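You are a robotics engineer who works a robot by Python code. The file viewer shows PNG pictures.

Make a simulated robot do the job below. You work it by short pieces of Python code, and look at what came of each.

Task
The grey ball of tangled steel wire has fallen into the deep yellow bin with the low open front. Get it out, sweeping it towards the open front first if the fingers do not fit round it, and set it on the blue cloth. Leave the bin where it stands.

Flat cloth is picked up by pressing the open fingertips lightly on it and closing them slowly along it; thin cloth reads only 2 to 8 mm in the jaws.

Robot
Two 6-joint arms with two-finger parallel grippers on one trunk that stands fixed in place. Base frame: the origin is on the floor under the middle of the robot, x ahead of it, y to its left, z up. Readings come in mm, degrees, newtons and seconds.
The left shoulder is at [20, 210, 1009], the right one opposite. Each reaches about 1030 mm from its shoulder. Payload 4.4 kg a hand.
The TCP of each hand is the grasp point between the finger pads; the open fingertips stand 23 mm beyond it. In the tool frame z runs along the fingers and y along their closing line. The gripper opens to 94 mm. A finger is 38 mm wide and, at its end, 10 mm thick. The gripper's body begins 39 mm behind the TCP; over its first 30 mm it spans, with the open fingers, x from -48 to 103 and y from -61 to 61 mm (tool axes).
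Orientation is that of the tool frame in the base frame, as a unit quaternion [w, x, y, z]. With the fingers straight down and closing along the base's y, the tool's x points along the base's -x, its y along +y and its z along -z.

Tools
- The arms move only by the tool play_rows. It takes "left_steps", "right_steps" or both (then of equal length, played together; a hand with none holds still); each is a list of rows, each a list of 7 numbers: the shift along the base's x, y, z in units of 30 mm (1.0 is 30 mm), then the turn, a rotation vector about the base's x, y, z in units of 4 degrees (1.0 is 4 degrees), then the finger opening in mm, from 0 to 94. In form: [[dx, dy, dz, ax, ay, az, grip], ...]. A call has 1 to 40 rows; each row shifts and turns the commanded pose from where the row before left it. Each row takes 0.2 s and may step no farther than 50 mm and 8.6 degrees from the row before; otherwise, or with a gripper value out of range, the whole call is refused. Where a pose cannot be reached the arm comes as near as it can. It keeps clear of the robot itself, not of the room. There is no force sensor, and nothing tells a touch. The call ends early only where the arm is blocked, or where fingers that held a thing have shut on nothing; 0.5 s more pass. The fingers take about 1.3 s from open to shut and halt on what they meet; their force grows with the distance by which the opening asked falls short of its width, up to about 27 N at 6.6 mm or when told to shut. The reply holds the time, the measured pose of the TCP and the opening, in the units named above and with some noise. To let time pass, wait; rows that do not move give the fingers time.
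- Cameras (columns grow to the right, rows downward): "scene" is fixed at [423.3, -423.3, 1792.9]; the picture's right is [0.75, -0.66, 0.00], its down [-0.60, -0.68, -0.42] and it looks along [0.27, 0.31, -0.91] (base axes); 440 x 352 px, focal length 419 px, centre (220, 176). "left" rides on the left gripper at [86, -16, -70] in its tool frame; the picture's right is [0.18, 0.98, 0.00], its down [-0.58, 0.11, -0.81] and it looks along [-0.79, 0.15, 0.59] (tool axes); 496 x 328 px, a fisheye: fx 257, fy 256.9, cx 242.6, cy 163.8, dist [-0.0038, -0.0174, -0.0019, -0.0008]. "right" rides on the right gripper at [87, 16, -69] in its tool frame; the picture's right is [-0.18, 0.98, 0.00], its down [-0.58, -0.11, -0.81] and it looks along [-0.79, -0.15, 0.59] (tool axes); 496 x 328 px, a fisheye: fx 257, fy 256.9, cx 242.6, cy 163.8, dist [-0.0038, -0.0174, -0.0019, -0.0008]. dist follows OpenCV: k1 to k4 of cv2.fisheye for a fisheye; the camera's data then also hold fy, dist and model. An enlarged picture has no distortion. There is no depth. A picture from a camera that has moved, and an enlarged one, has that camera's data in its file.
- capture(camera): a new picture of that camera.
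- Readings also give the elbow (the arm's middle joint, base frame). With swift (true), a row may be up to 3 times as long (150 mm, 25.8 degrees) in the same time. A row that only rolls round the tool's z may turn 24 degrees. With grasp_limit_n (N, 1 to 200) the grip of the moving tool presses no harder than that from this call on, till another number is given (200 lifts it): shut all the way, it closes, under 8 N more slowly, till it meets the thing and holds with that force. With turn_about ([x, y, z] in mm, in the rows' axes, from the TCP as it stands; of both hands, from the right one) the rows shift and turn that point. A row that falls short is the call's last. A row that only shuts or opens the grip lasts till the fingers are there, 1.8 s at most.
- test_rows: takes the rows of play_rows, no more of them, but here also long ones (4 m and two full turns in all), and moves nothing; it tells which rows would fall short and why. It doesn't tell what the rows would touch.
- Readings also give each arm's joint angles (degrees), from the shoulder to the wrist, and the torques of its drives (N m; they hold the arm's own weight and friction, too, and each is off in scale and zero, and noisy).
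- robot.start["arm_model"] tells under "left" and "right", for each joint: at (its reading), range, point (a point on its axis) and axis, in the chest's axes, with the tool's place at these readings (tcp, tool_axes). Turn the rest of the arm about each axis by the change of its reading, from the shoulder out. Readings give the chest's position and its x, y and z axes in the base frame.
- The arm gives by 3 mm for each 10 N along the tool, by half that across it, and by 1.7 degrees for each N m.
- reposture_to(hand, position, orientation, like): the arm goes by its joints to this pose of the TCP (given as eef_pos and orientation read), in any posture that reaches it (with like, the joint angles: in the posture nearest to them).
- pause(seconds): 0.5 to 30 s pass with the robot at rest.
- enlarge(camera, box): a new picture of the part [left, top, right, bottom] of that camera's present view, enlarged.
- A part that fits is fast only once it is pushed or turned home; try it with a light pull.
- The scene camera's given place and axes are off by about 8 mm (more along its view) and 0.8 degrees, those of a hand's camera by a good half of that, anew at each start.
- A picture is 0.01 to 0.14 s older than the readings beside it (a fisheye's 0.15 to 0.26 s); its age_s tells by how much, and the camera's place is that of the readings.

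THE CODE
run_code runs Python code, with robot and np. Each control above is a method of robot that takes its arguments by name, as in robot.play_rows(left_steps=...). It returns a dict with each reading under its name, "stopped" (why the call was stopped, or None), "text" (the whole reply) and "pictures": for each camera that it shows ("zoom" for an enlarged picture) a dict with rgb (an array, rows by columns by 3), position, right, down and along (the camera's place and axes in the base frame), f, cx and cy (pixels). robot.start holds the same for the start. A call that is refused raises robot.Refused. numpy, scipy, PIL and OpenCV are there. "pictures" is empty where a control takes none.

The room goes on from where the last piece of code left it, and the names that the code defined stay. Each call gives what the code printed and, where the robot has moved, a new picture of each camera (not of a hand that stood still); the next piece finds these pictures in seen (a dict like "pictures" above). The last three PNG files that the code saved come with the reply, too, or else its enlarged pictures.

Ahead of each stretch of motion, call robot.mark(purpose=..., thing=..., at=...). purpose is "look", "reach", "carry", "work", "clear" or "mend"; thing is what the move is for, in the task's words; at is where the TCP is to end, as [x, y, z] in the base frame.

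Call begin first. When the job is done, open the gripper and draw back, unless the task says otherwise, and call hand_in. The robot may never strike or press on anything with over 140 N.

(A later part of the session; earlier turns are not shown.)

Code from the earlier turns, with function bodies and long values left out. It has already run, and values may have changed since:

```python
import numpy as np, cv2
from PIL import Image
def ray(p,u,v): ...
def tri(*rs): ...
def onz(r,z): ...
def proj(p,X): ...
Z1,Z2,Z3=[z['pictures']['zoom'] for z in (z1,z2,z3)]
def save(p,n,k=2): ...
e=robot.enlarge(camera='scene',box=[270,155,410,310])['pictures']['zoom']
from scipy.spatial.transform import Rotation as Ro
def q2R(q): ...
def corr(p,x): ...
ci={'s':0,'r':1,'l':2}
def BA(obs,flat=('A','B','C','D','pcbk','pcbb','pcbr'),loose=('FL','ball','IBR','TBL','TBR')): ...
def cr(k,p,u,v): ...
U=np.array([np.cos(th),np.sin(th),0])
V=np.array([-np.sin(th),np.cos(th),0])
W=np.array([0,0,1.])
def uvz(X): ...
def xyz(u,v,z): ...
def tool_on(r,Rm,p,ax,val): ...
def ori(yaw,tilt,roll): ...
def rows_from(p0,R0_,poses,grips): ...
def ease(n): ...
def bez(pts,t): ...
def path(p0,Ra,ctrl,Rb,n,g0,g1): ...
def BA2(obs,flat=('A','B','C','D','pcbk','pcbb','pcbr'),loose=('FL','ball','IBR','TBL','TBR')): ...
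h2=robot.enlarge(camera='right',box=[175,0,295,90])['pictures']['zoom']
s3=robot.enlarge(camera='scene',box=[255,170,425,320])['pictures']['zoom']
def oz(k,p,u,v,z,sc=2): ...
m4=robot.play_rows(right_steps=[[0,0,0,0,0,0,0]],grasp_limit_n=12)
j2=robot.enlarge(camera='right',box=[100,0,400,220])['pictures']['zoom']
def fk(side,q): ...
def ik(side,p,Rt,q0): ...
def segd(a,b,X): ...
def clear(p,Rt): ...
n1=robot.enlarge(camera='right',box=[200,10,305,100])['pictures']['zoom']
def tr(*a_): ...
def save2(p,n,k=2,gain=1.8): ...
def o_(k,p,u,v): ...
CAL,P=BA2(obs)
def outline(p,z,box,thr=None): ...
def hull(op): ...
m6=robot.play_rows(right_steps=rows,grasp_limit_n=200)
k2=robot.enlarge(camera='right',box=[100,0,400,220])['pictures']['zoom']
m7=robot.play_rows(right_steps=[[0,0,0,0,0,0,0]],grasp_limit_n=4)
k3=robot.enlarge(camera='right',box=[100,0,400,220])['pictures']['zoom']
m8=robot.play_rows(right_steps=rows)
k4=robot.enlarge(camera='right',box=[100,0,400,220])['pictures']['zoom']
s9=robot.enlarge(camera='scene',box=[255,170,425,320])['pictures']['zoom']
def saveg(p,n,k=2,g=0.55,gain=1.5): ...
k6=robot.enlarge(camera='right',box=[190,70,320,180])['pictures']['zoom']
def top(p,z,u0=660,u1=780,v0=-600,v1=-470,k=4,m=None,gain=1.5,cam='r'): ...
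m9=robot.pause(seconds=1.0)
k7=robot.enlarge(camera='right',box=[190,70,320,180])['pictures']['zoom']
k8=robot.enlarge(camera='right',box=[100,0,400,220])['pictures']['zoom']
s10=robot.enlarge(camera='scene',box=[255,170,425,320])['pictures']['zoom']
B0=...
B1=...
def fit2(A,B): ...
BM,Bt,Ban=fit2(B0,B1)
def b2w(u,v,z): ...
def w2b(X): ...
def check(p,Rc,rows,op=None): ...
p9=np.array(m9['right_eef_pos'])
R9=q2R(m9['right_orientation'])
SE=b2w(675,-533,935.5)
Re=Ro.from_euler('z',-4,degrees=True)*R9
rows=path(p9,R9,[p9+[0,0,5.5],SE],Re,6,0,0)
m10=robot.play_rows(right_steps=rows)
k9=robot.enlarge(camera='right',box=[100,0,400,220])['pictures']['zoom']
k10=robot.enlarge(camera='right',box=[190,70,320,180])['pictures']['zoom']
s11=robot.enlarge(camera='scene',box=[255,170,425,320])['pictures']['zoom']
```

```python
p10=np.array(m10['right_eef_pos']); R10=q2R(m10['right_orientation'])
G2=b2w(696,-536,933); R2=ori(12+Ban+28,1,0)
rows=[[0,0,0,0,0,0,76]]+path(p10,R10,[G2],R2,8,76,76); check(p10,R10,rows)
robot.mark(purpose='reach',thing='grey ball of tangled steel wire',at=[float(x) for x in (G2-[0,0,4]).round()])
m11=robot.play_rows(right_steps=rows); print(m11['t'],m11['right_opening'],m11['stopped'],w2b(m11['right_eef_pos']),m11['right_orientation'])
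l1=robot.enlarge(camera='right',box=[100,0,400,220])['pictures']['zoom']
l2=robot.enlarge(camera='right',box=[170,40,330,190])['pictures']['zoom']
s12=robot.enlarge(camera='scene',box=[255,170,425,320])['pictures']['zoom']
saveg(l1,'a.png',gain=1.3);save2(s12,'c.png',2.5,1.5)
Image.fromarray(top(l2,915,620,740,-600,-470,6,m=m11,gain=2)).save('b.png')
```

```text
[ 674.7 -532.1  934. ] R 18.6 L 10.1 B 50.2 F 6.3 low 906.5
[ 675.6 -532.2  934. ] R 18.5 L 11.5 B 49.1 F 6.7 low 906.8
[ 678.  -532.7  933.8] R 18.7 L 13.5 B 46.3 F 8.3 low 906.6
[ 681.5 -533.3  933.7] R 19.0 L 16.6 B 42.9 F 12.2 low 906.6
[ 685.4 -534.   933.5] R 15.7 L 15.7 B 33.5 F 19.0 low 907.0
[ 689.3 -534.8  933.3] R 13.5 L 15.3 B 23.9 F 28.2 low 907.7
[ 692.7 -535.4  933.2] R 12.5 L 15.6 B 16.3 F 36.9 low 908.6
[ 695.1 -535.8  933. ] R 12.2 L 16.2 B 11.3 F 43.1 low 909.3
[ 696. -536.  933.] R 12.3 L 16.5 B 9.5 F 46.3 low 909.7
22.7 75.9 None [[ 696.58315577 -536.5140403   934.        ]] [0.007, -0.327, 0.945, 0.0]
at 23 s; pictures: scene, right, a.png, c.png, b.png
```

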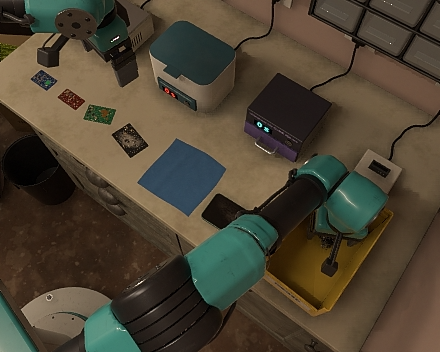

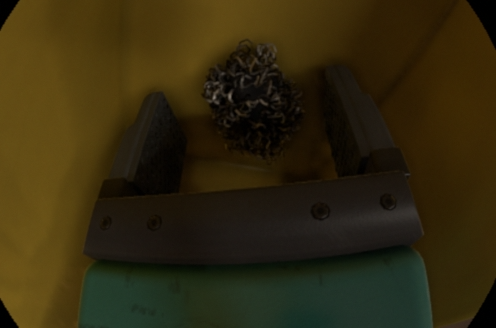

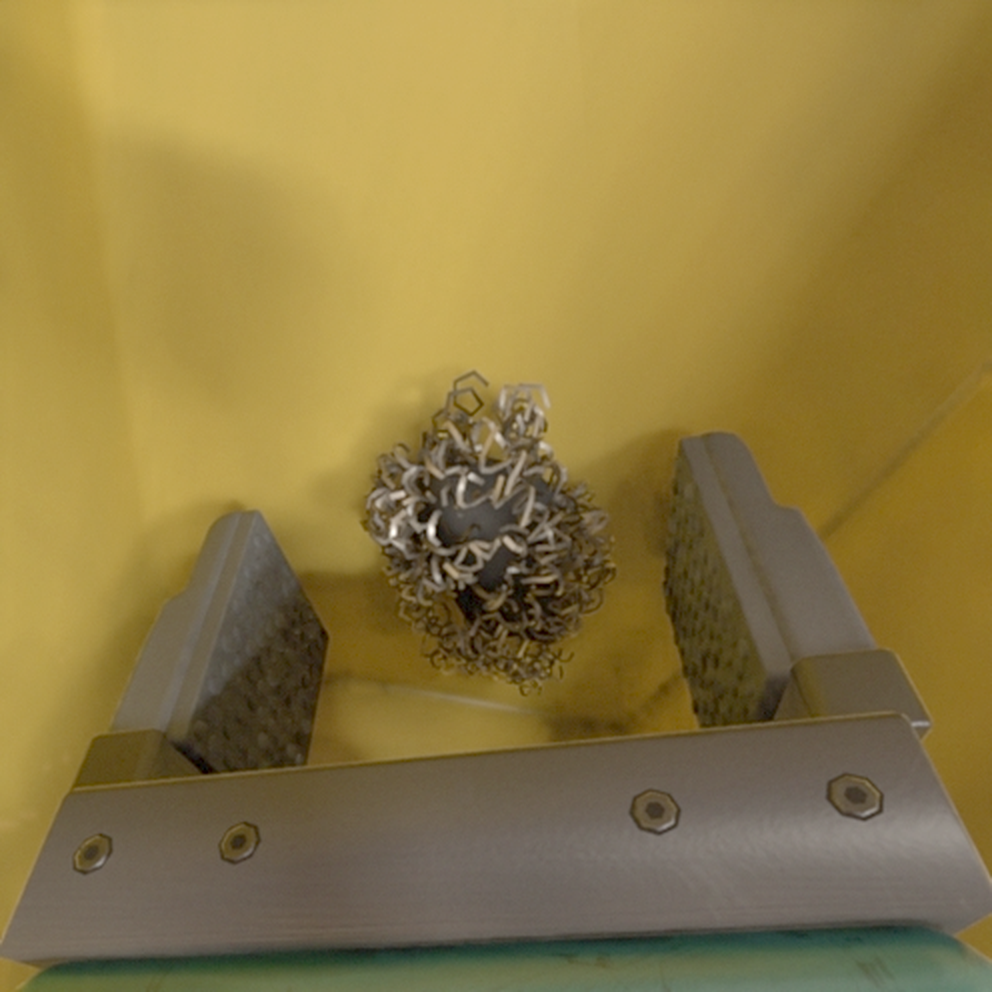

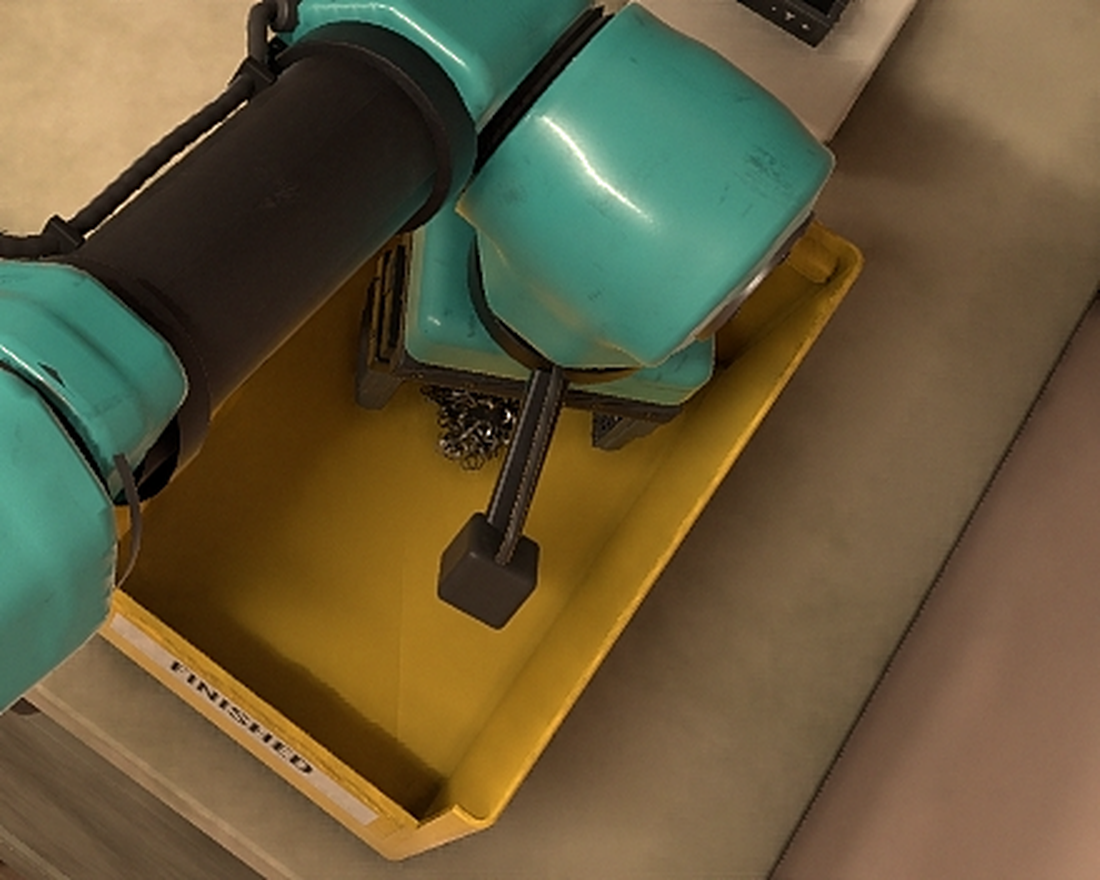

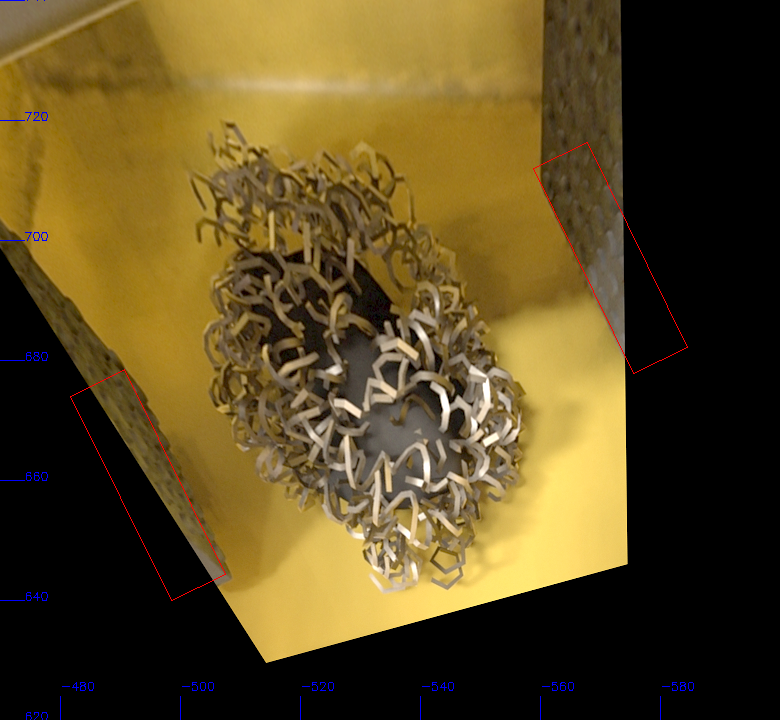

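```python
p11=np.array(m11['right_eef_pos']); R11=q2R(m11['right_orientation'])
G3=p11+1.5*V+np.array([0,0,-5.2])
rows=path(p11,R11,[G3],R11,3,76,76)+[[0,0,0,0,0,0,0]]
for r in rows[:3]: r[6]=60
m12=robot.play_rows(right_steps=rows,grasp_limit_n=5); print(m12['t'],m12['right_opening'],m12['stopped'],w2b(m12['right_eef_pos']),m12['right_orientation'])
l3=robot.enlarge(camera='right',box=[170,40,330,190])['pictures']['zoom']
saveg(l3,'a.png',gain=1.8)
```

```text
25.9 39.2 None [[ 696.93914782 -535.66358768  928.        ]] [0.007, -0.327, 0.945, 0.0]
at 26 s; pictures: scene, right, a.png
```

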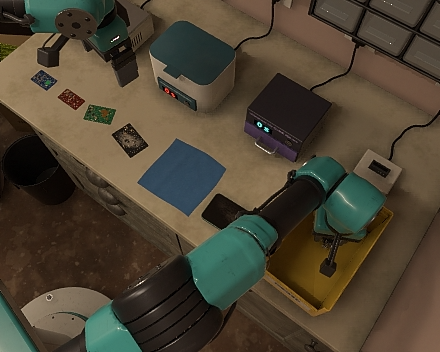

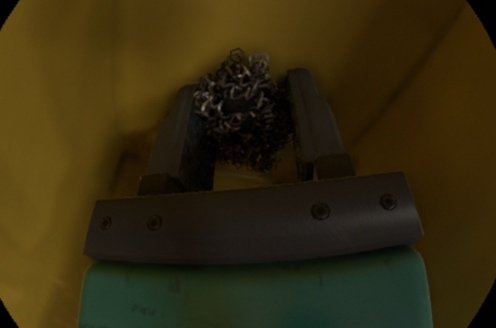

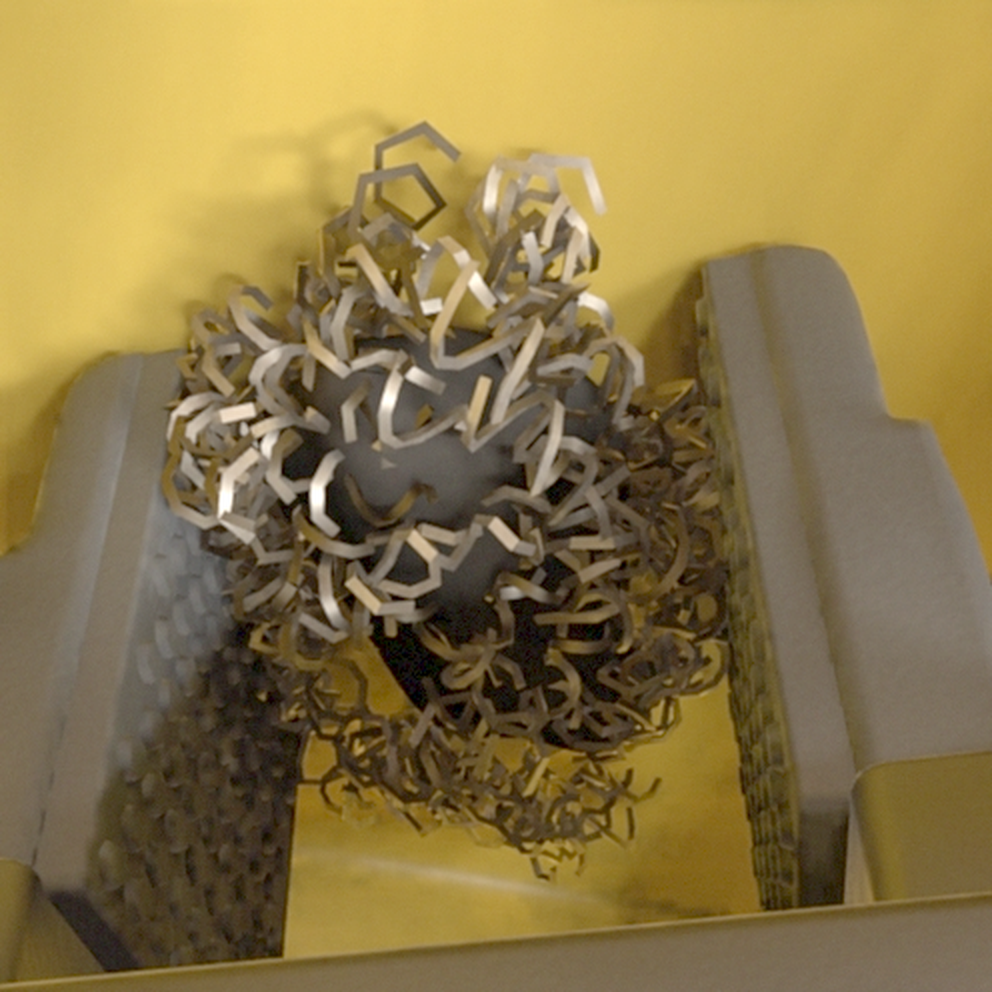

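```python
PL=xyz(601,-192,927)
robot.mark(purpose='carry',thing='grey ball of tangled steel wire',at=[float(x) for x in PL.round()])
p12=np.array(m12['right_eef_pos']); L1=p12+[0,0,35]-5*U
m13=robot.play_rows(right_steps=path(p12,R11,[p12+[0,0,18],L1],R11,4,0,0)); print(m13['t'],m13['right_opening'],m13['stopped'],w2b(m13['right_eef_pos']))
l4=robot.enlarge(camera='right',box=[170,40,330,190])['pictures']['zoom']
saveg(l4,'a.png',gain=1.8)
```

```text
27.0 39.1 None [[ 690.56159645 -535.53382435  964.3       ]]
at 27 s; pictures: scene, right, a.png
```

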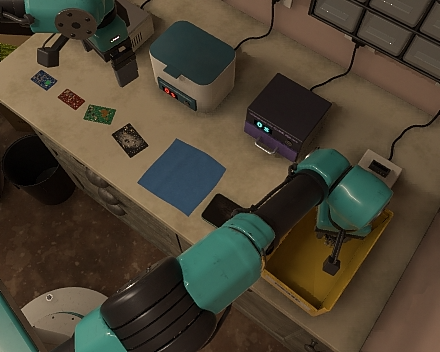

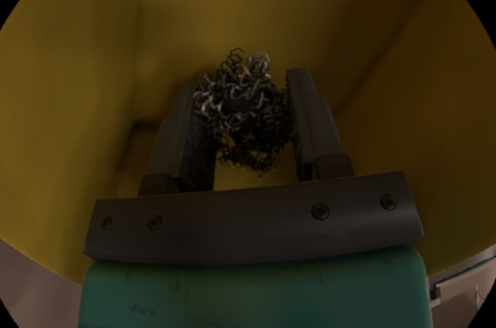

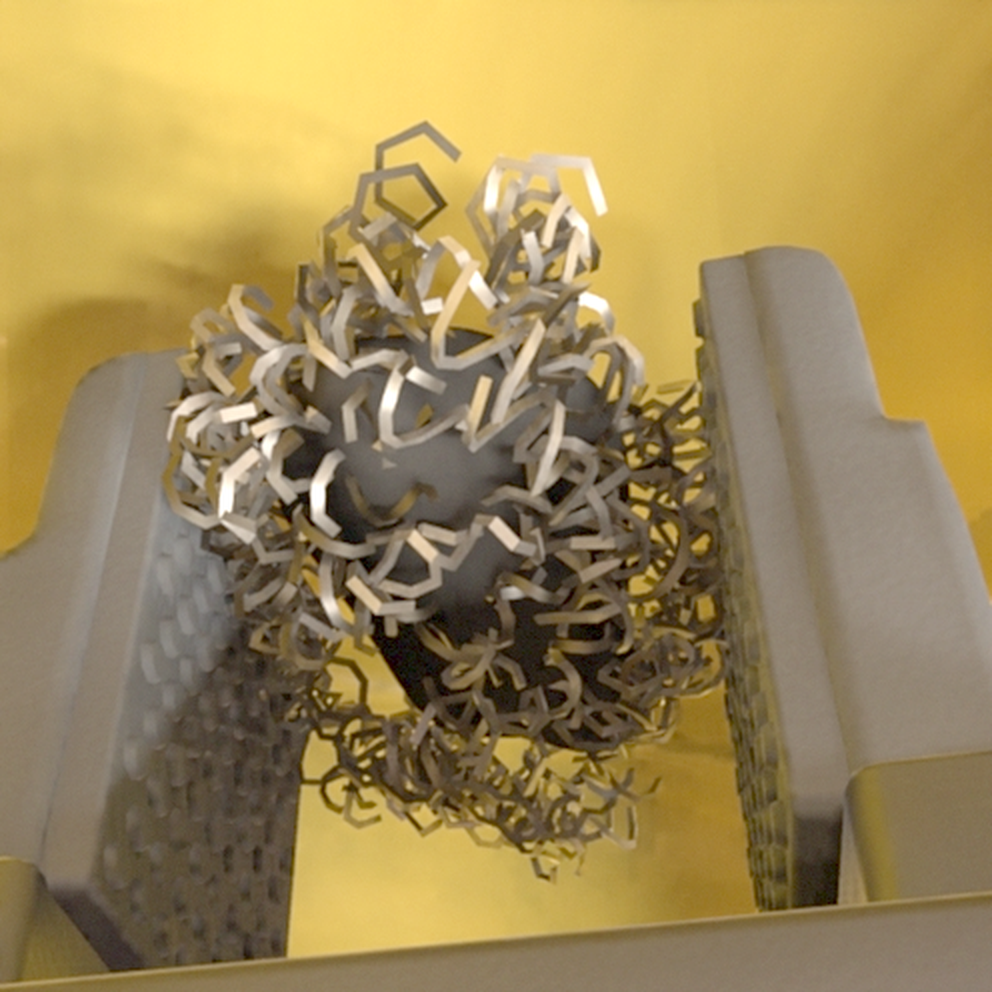

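```python
from scipy.interpolate import CubicSpline
def spline(p0,Ra,wps,Rb,n,g,r0=0.0,r1=1.0):
    Wp=np.array([p0]+list(wps),float); dd=np.r_[0,np.cumsum(np.linalg.norm(np.diff(Wp,axis=0),axis=1))]
    cs=CubicSpline(dd/dd[-1],Wp,bc_type='natural'); ts=ease(n); rv=(Rb*Ra.inv()).as_rotvec()
    def f(t): x=np.clip((t-r0)/(r1-r0),0,1); return x*x*(3-2*x) if (r0>0 or r1<1) else x
    poses=[(cs(t),Ro.from_rotvec(rv*f(t))*Ra) for t in ts]
    return rows_from(p0,Ra,poses,g if hasattr(g,'__len__') else [g]*n),poses
p13=np.array(m13['right_eef_pos']); R13=q2R(m13['right_orientation'])
PL=xyz(600,-194,930); Rp=ori(36,4,0)
rows,poses=spline(p13,R13,[xyz(660,-527,1040),xyz(645,-480,1080),xyz(625,-390,1072),xyz(606,-268,1008),xyz(601,-208,958),PL],Rp,20,0,0.3,0.9)
check(p13,R13,rows[:8],op=40)
for p,Rt in poses[5:]: print(uvz(p),clear(p,Rt)[2:])
print(max(np.linalg.norm(r[:3])*30 for r in rows)); print(robot.test_rows(right_steps=rows)['text'])
```

```text
[ 690.1 -535.9  968. ] R 14.9 L 18.5 B 14.6 F 40.5 low 944.6
[ 688.9 -537.   978.4] R 14.3 L 20.1 B 15.9 F 103.0 low 955.0
[ 686.8 -538.2  994.7] R 29.0 L 37.0 B 34.4 F 113.2 low 971.3
[ 683.7 -537.6 1015.5] R 34.2 L 40.8 B 49.7 F 115.1 low 992.1
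[ 679.  -531.4 1038.7] R 41.4 L 35.7 B 45.8 F 110.4 low 1015.3
free
free
free
[ 653.9 -511.  1061.3] (273, 278)
[ 646.1 -484.3 1078.4] (250, 250)
[ 638.1 -452.  1084.7] (220, 217)
[ 630.5 -417.2 1080.3] (187, 182)
[ 623.6 -382.6 1069.2] (153, 148)
[ 617.6 -349.9 1054.9] (123, 118)
[ 612.6 -319.3 1038.8] (97, 92)
[ 608.6 -290.4 1021.8] (71, 66)
[ 605.5 -263.2 1005. ] (49, 44)
[ 603.3 -238.7  988.7] (31, 26)
[ 601.8 -219.6  972.3] (24, 19)
[ 600.9 -206.9  956.3] (27, 22)
[ 600.4 -199.5  942.4] (32, 30)
[ 600.1 -195.4  933.2] (37, 37)
[ 600. -194.  930.] (38, 39)
37.051423515465856
every row is in reach
at 27 s; pictures: scene
```

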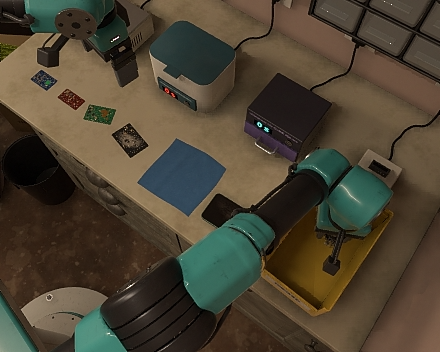

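```python
PL=xyz(599,-196,931); Rp=ori(36,6,0)
rows,poses=spline(p13,R13,[xyz(660,-527,1040),xyz(645,-480,1080),xyz(625,-392,1068),xyz(605,-288,1000),xyz(600,-218,951),PL],Rp,20,0,0.3,0.9)
print([clear(p,Rt)[2:] for p,Rt in poses[12:]])
robot.mark(purpose='carry',thing='grey ball of tangled steel wire',at=[float(x) for x in (PL-[0,0,3]).round()])
m14=robot.play_rows(right_steps=rows); print(m14['t'],m14['right_opening'],m14['stopped'],uvz(m14['right_eef_pos']),m14['right_orientation'])
l5=robot.enlarge(camera='right',box=[170,40,330,190])['pictures']['zoom']
s13=robot.enlarge(camera='scene',box=[255,170,425,320])['pictures']['zoom']
saveg(l5,'a.png',gain=1.8);save2(s13,'c.png',2.5,1.5)
```

```text
[(86, 81), (67, 62), (52, 47), (44, 39), (42, 37), (43, 39), (44, 42), (44, 43)]
31.4 39.1 None [ 599.4 -195.5  931.1] [0.049, -0.309, 0.95, 0.018]
at 31 s; pictures: scene, right, a.png, c.png
```

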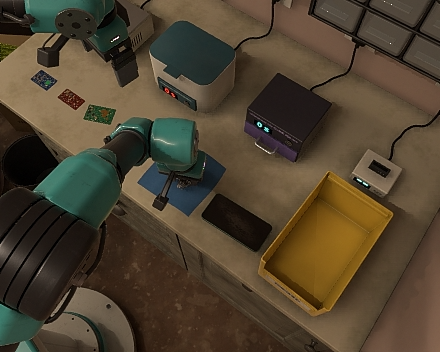

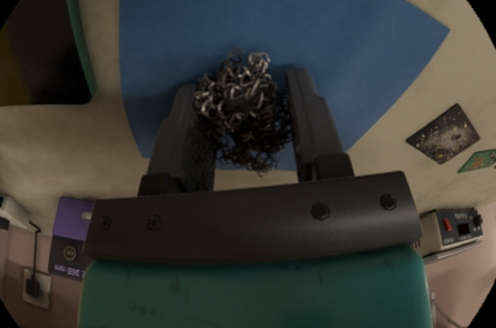

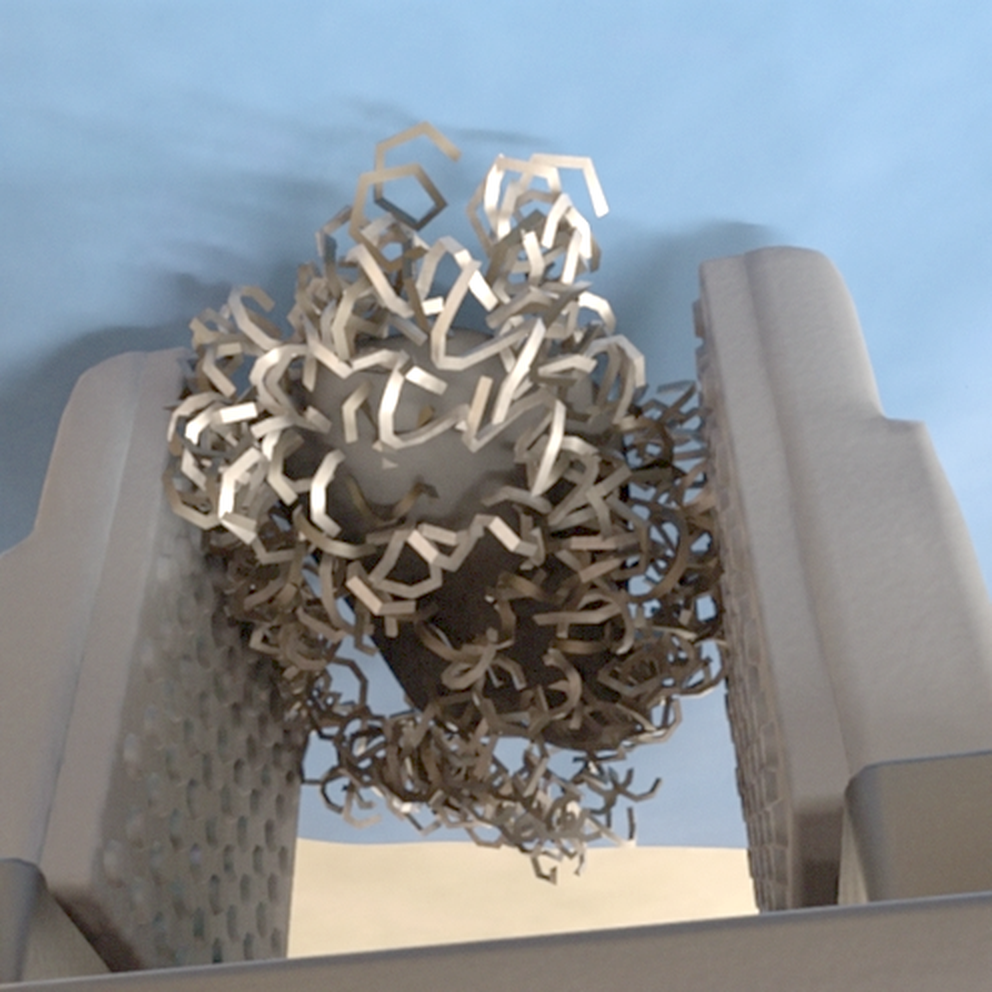

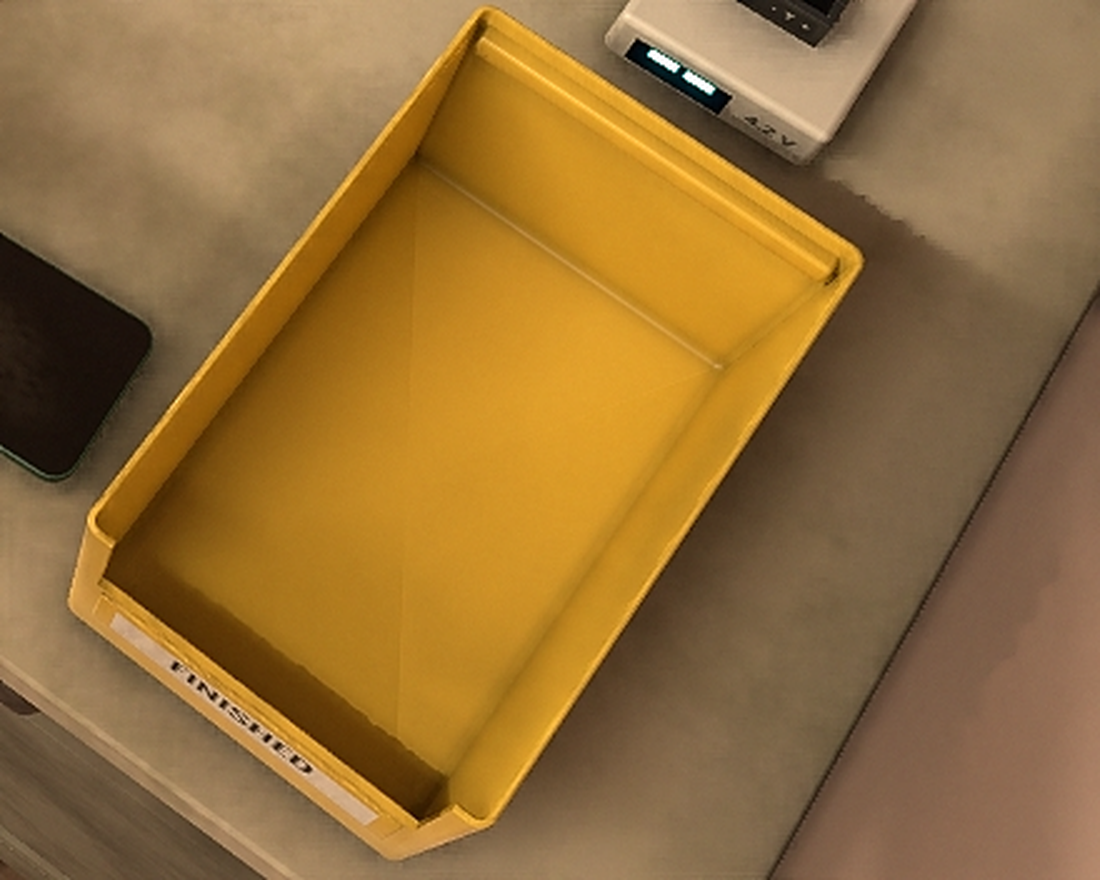

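```python
p14=np.array(m14['right_eef_pos']); R14=q2R(m14['right_orientation'])
pd=p14-[0,0,2.2]
print('orig front foot',oz('r',Z2,330,273,901))
PB=xyz(476,-525,950); Rb=ori(12,12,0)
rows2,poses=spline(pd,R14,[xyz(585,-203,962),xyz(525,-275,988),xyz(458,-410,975),xyz(455,-498,957),PB],Rb,17,70,0.12,0.85)
for p,Rt in poses:
    X=w2b(p+Rt.apply(hull(70))); dd=np.maximum(0,np.maximum([529,-611,0]-X,X-[768,-456,1024]))
    print(uvz(p),clear(p,Rt)[2:],round(np.linalg.norm(dd,axis=1).min()))
rows1=path(p14,R14,[pd],R14,2,0,0)+[[0,0,0,0,0,0,70]]
print(robot.test_rows(right_steps=rows1+rows2)['text'],max(np.linalg.norm(r[:3])*30 for r in rows2))
m15=robot.play_rows(right_steps=rows1[:2]); print(m15['right_opening'],m15['stopped'],uvz(m15['right_eef_pos']))
robot.mark(purpose='clear',thing='grey ball of tangled steel wire',at=[float(x) for x in xyz(525,-275,988).round()])
m15=robot.play_rows(right_steps=rows1[2:]); print(m15['right_opening'],m15['stopped'],uvz(m15['right_eef_pos']))
```

```text
orig front foot [ 532.6 -528.7  901. ]
[ 597.9 -196.   932.9] (43, 42) 193
[ 593.7 -197.7  944.1] (38, 34) 191
[ 586.4 -202.   959.7] (33, 28) 188
[ 574.3 -212.8  974.3] (37, 32) 178
[ 556.9 -232.5  983.8] (57, 52) 158
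[ 535.9 -259.7  987.6] (89, 84) 130
[ 514.7 -290.3  987.9] (126, 121) 101
[ 495.8 -321.2  986.5] (162, 157) 77
[ 479.7 -352.5  983.6] (196, 191) 49
[ 466.5 -384.6  979.2] (228, 223) 27
[ 455.8 -417.6  973.7] (259, 254) 20
[ 448.9 -449.8  967.5] (286, 281) 24
[ 448.8 -477.7  961.7] (306, 301) 24
[ 455.5 -498.9  956.8] (320, 315) 16
[ 465.5 -513.3  953.1] (327, 322) 6
[ 473.2 -522.   950.8] (332, 327) 0
[ 476. -525.  950.] (333, 328) 0
every row is in reach 37.18418990920167
39.1 None [ 600.9 -194.9  930.1]
70.0 None [ 600.9 -194.9  930.1]
at 33 s; pictures: scene, right
```

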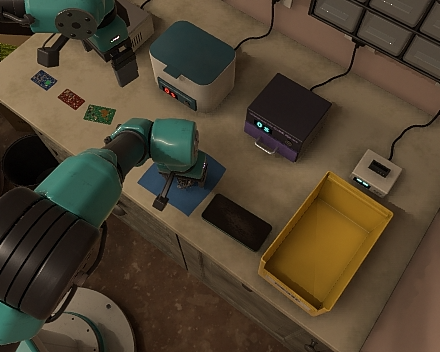

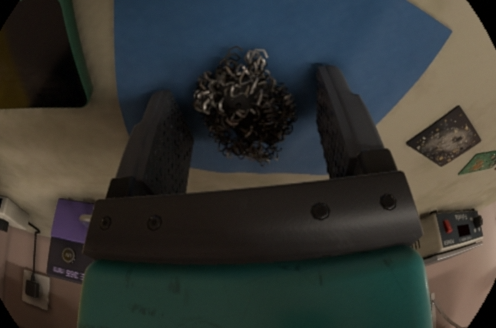

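```python
p15=np.array(m15['right_eef_pos']); R15=q2R(m15['right_orientation'])
rows2,poses=spline(p15,R15,[xyz(585,-203,962),xyz(523,-275,988),xyz(455,-410,975),xyz(454,-498,957),PB],Rb,17,70,0.12,0.85)
robot.mark(purpose='mend',thing='deep yellow bin',at=[float(x) for x in xyz(508,-533,950).round()])
m16=robot.play_rows(right_steps=rows2); print(m16['t'],m16['right_opening'],m16['stopped'],uvz(m16['right_eef_pos']),m16['right_orientation'])
o1=robot.enlarge(camera='right',box=[60,0,440,240])['pictures']['zoom']
s14=robot.enlarge(camera='scene',box=[120,120,290,256])['pictures']['zoom']
s15=robot.enlarge(camera='scene',box=[255,170,425,320])['pictures']['zoom']
saveg(o1,'a.png',gain=1.2);save2(s14,'b.png',2.5,1.5);save2(s15,'c.png',2.5,1.5)
```

```text
36.5 70.0 None [ 474.6 -525.7  947.3] [0.105, -0.103, 0.989, 0.013]
at 37 s; pictures: scene, right, a.png, b.png, c.png
```

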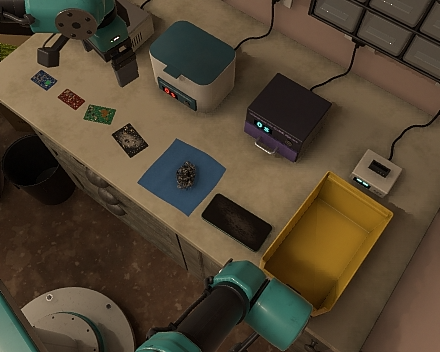

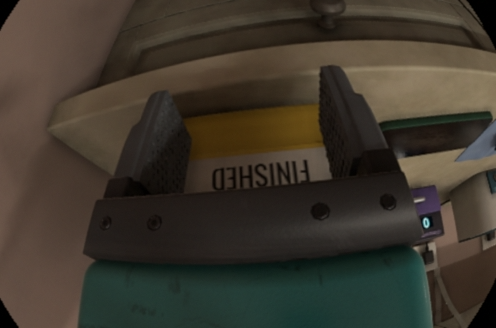

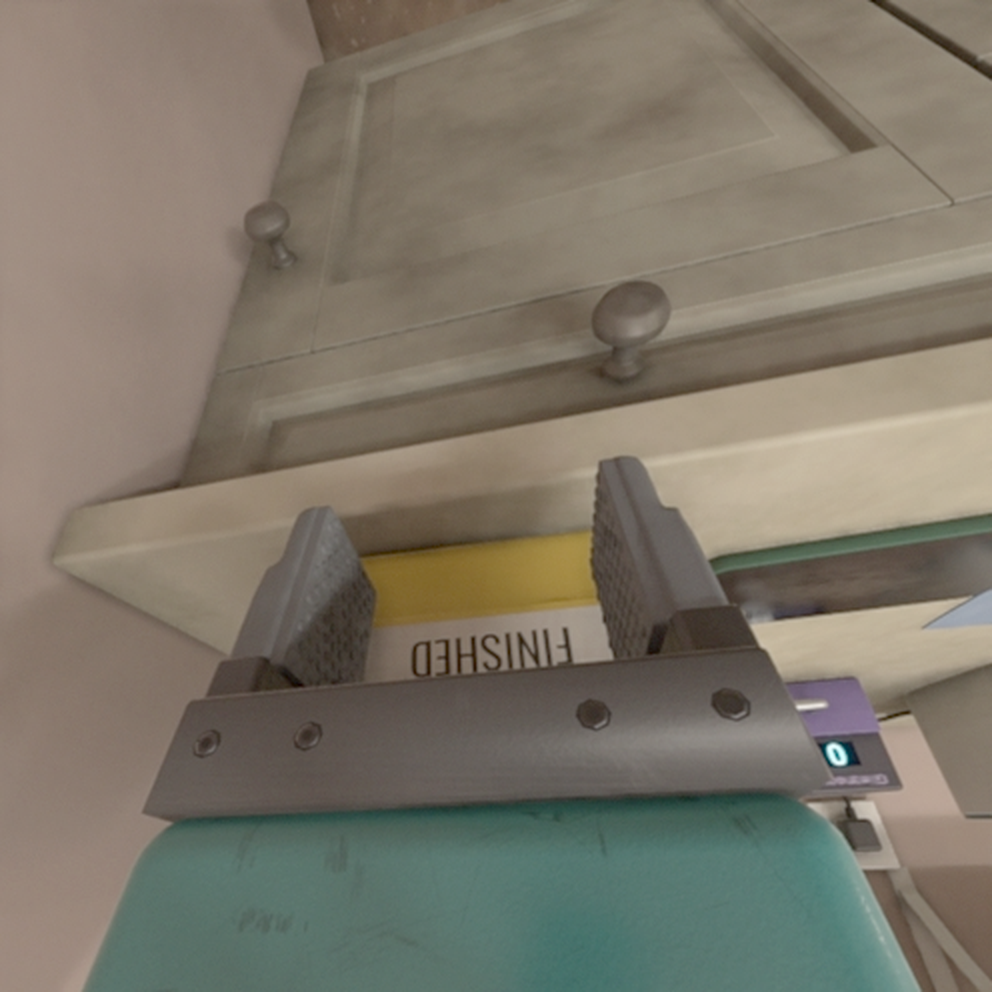

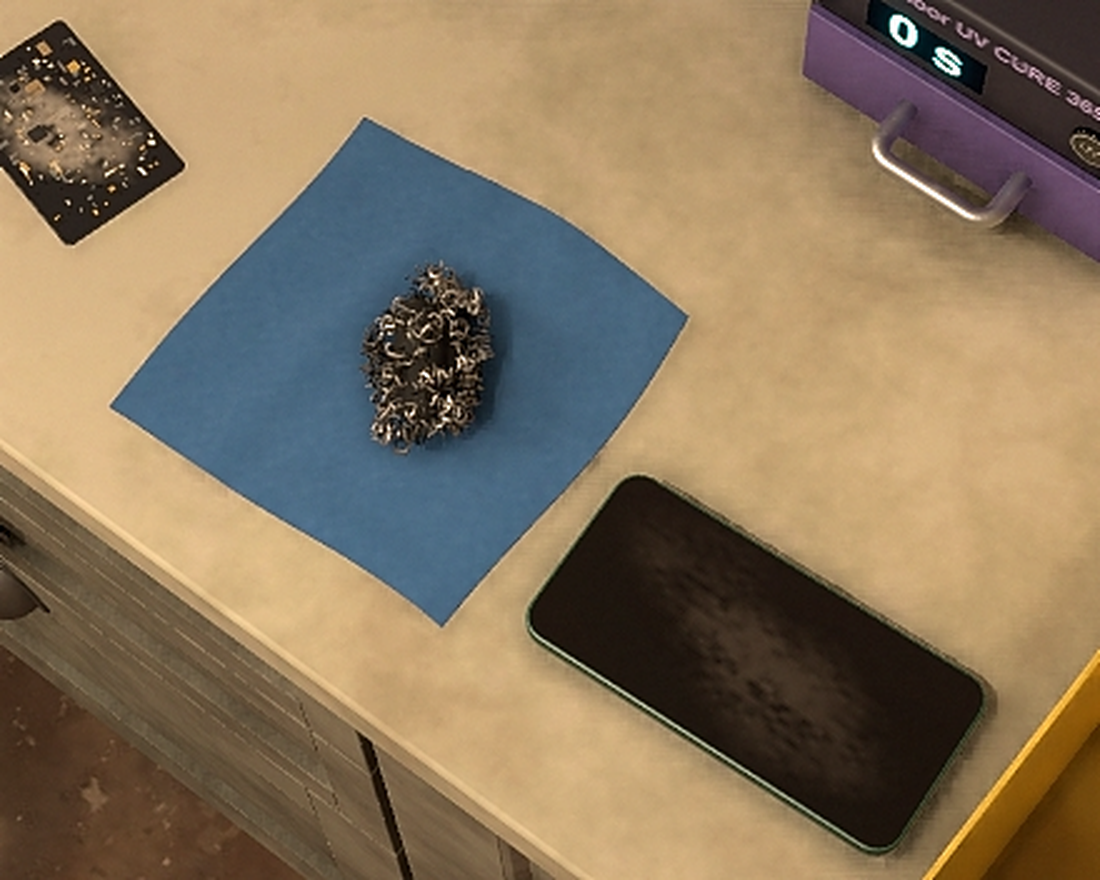

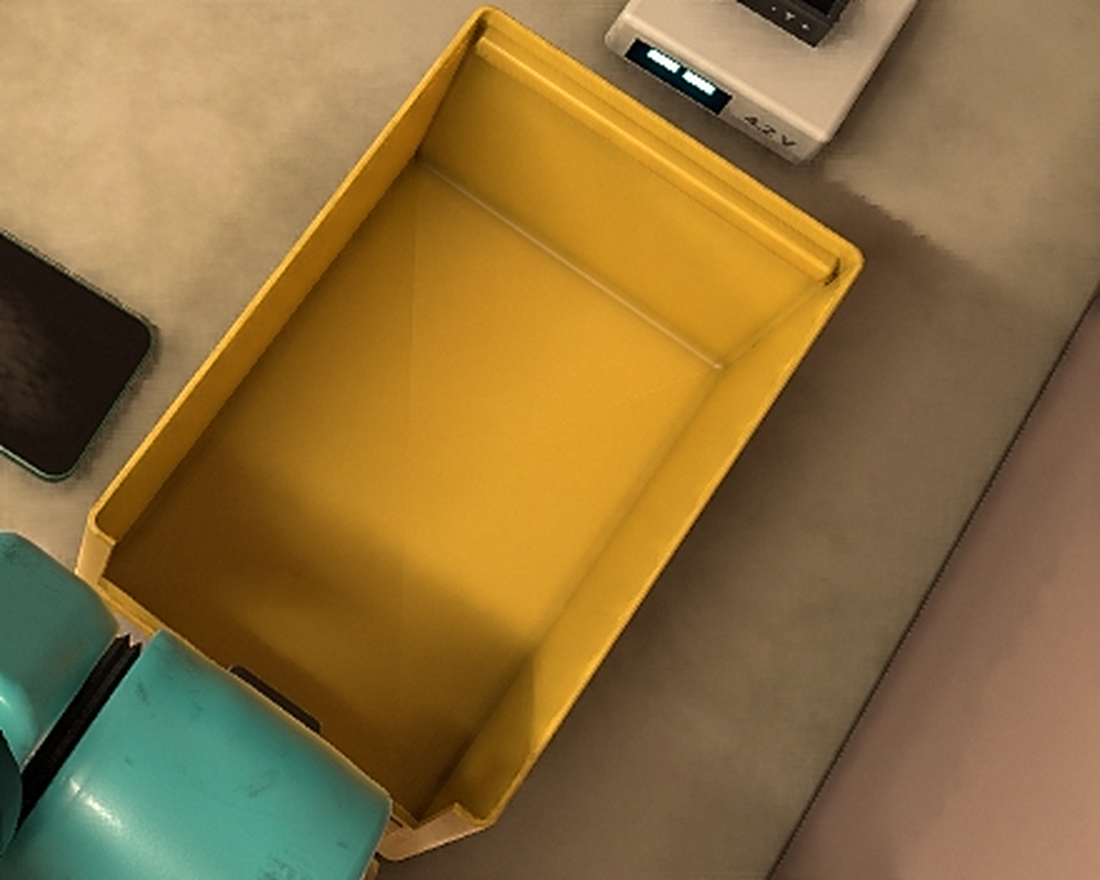

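```python
ft=oz('r',o1,480,543,901.5); print('foot',ft)
p16=np.array(m16['right_eef_pos']); R16=q2R(m16['right_orientation'])
uc=513.8-0.7-23.2; v0=uvz(p16)[1]
PE=xyz(uc+18.5,v0-8.4,948)
rows,poses=spline(p16,R16,[xyz(uc,v0-0.3,948),PE],R16,8,70)
m17=robot.play_rows(right_steps=rows); print(m17['t'],m17['stopped'],uvz(m17['right_eef_pos']))
s16=robot.enlarge(camera='scene',box=[270,155,410,310])['pictures']['zoom']
save2(s16,'a.png',2.5,1.5)
ov=dict(rgb=0.5*np.array(s16['rgb']).astype(float)+0.5*np.array(e['rgb'])); save2(ov,'b.png',2.5,1.5)
```

```text
foot [ 519.8 -528.2  901.5]
38.4 None [ 508.6 -532.6  947.7]
at 39 s; pictures: scene, right, a.png, b.png
```

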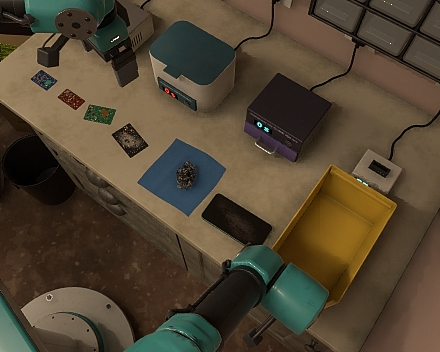

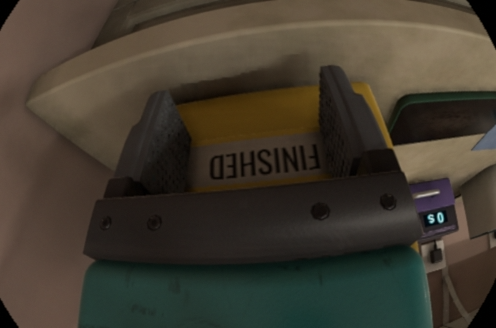

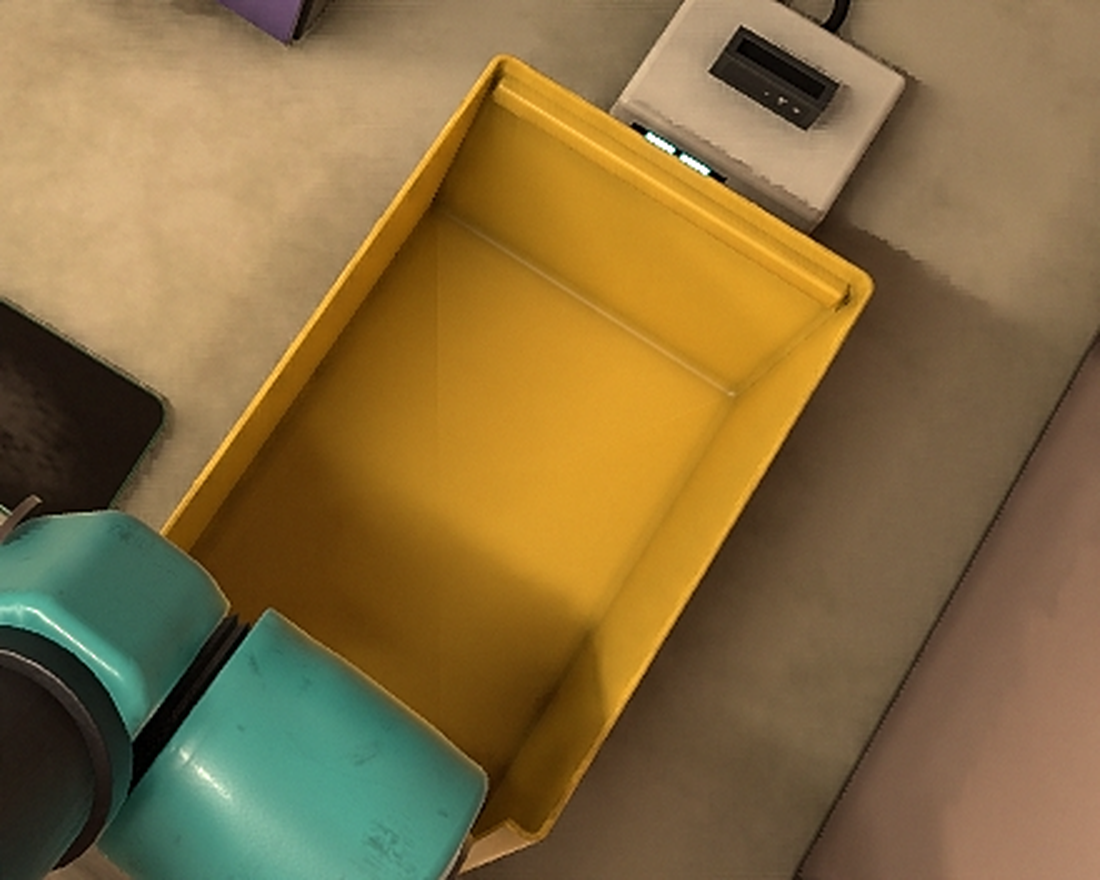

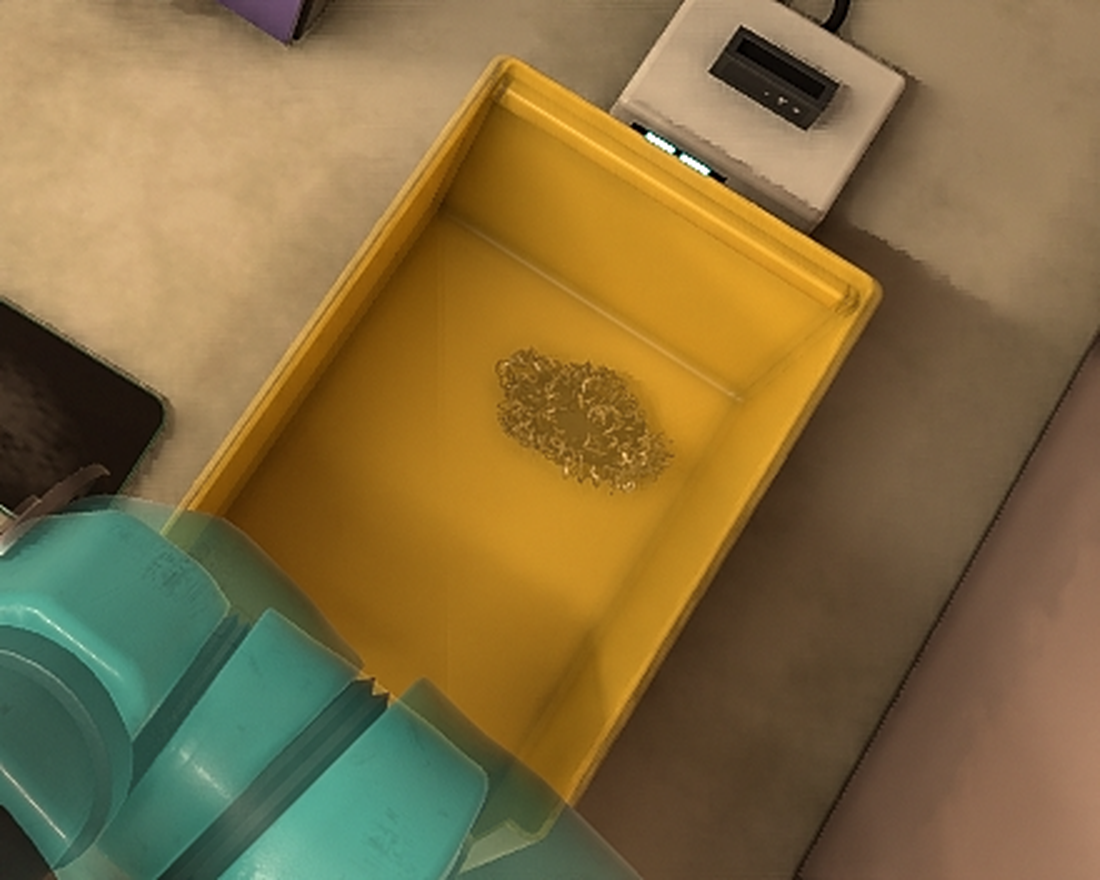

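```python
p17=np.array(m17['right_eef_pos']); R17=q2R(m17['right_orientation'])
END=xyz(425,-530,1090)
robot.mark(purpose='clear',thing='deep yellow bin',at=[float(x) for x in END.round()])
rows=path(p17,R17,[xyz(440,-532,965),END],ori(12,4,0),9,70,94)
for r in rows[:3]: r[6]=70
m18=robot.play_rows(right_steps=rows,grasp_limit_n=200); print(m18['text'])
s17=robot.enlarge(camera='scene',box=[270,155,410,310])['pictures']['zoom']
s18=robot.enlarge(camera='scene',box=[120,120,290,256])['pictures']['zoom']
save2(s17,'a.png',2.5,1.5);save2(s18,'b.png',2.5,1.5)
print(oz('s',s17,502,54,1023,2.5)-oz('s',e,511,60,1023,2.5),oz('s',s17,873,283,1023,2.5)-oz('s',e,882,290,1023,2.5))
```

```text
t: 40.7
left_eef_pos: [604.2, 80.6, 1216.2]
left_orientation: [0.0, 0.001, 1.0, 0.0]
left_opening: 94.1
left_joint angles: [-29.5, 29.2, 0.0, 81.2, -17.6, 80.2, 34.2]
left_joint torques: [-9.38, -23.49, -0.38, -11.13, -0.98, -0.07, 0.0]
left_elbow: [252.2, 219.0, 1417.5]
right_eef_pos: [525.8, -429.9, 1092.2]
right_orientation: [0.034, -0.105, 0.994, 0.003]
right_opening: 94.1
right_joint angles: [6.4, 13.5, 0.0, 106.3, -22.6, 56.2, -7.1]
right_joint torques: [-8.85, -29.92, -0.43, -7.02, -1.33, 0.01, -0.34]
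right_elbow: [168.0, -380.1, 1423.0]
right joints allow a turn about the tool's z of: [180.0, -160.0]
chest position: [0.7, -0.4, 1008.0]
chest axes: [[1.0, 0.0, 0.0], [0.0, 1.0, 0.0], [0.0, 0.0, 1.0]]
[0.2 3.9 0. ] [0.6 3.7 0. ]
at 41 s; pictures: scene, right, a.png, b.png
```

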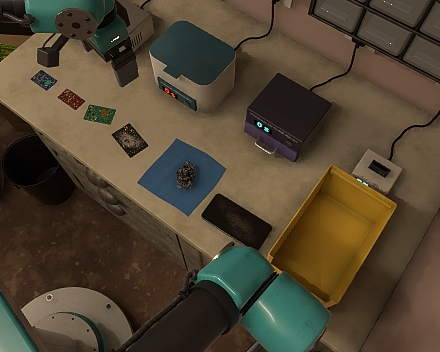

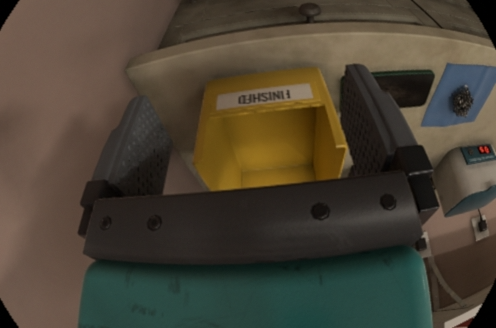

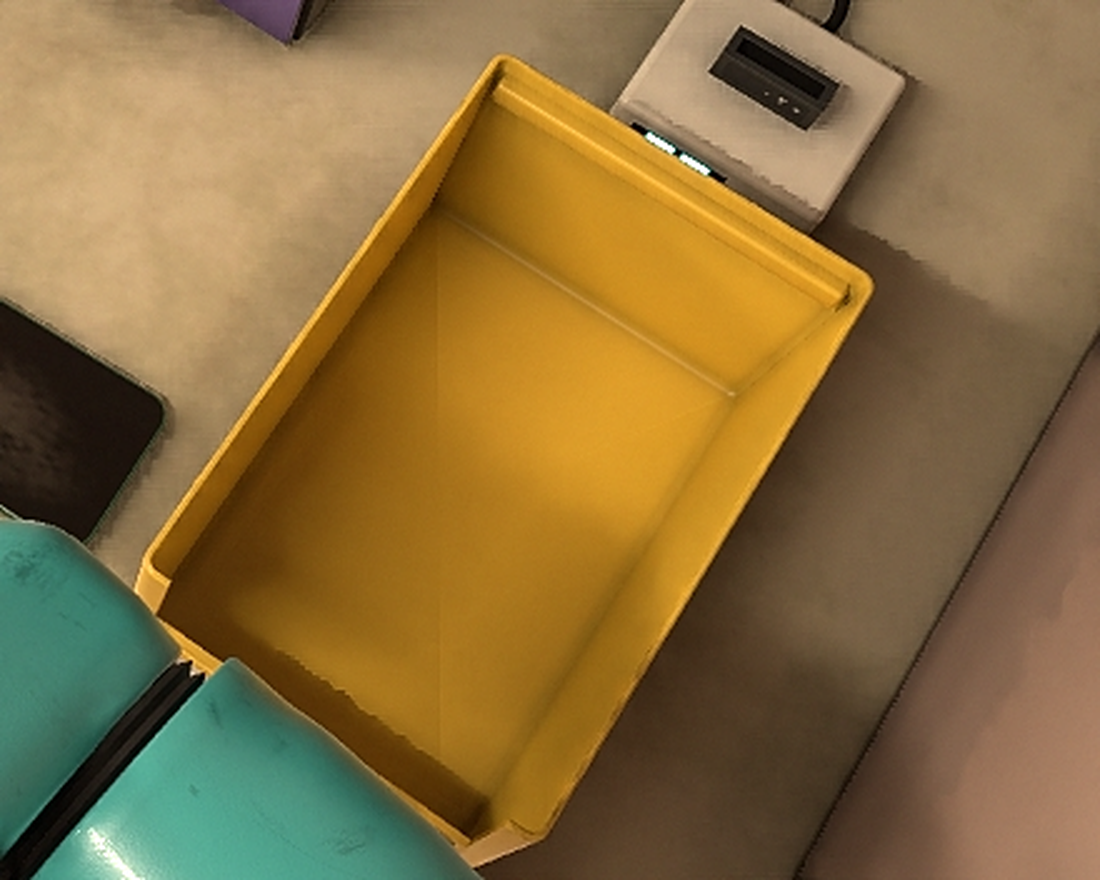

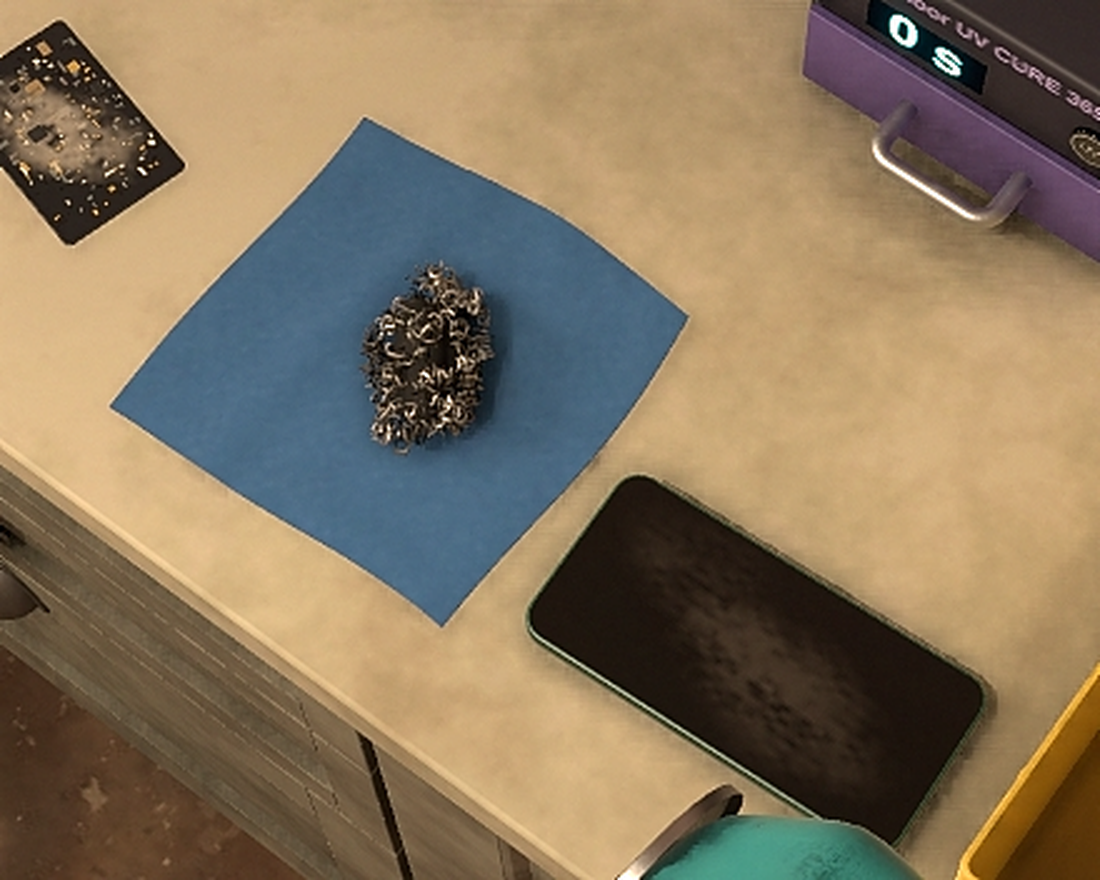

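Request:
hand_in()

```text
Handed in.
```

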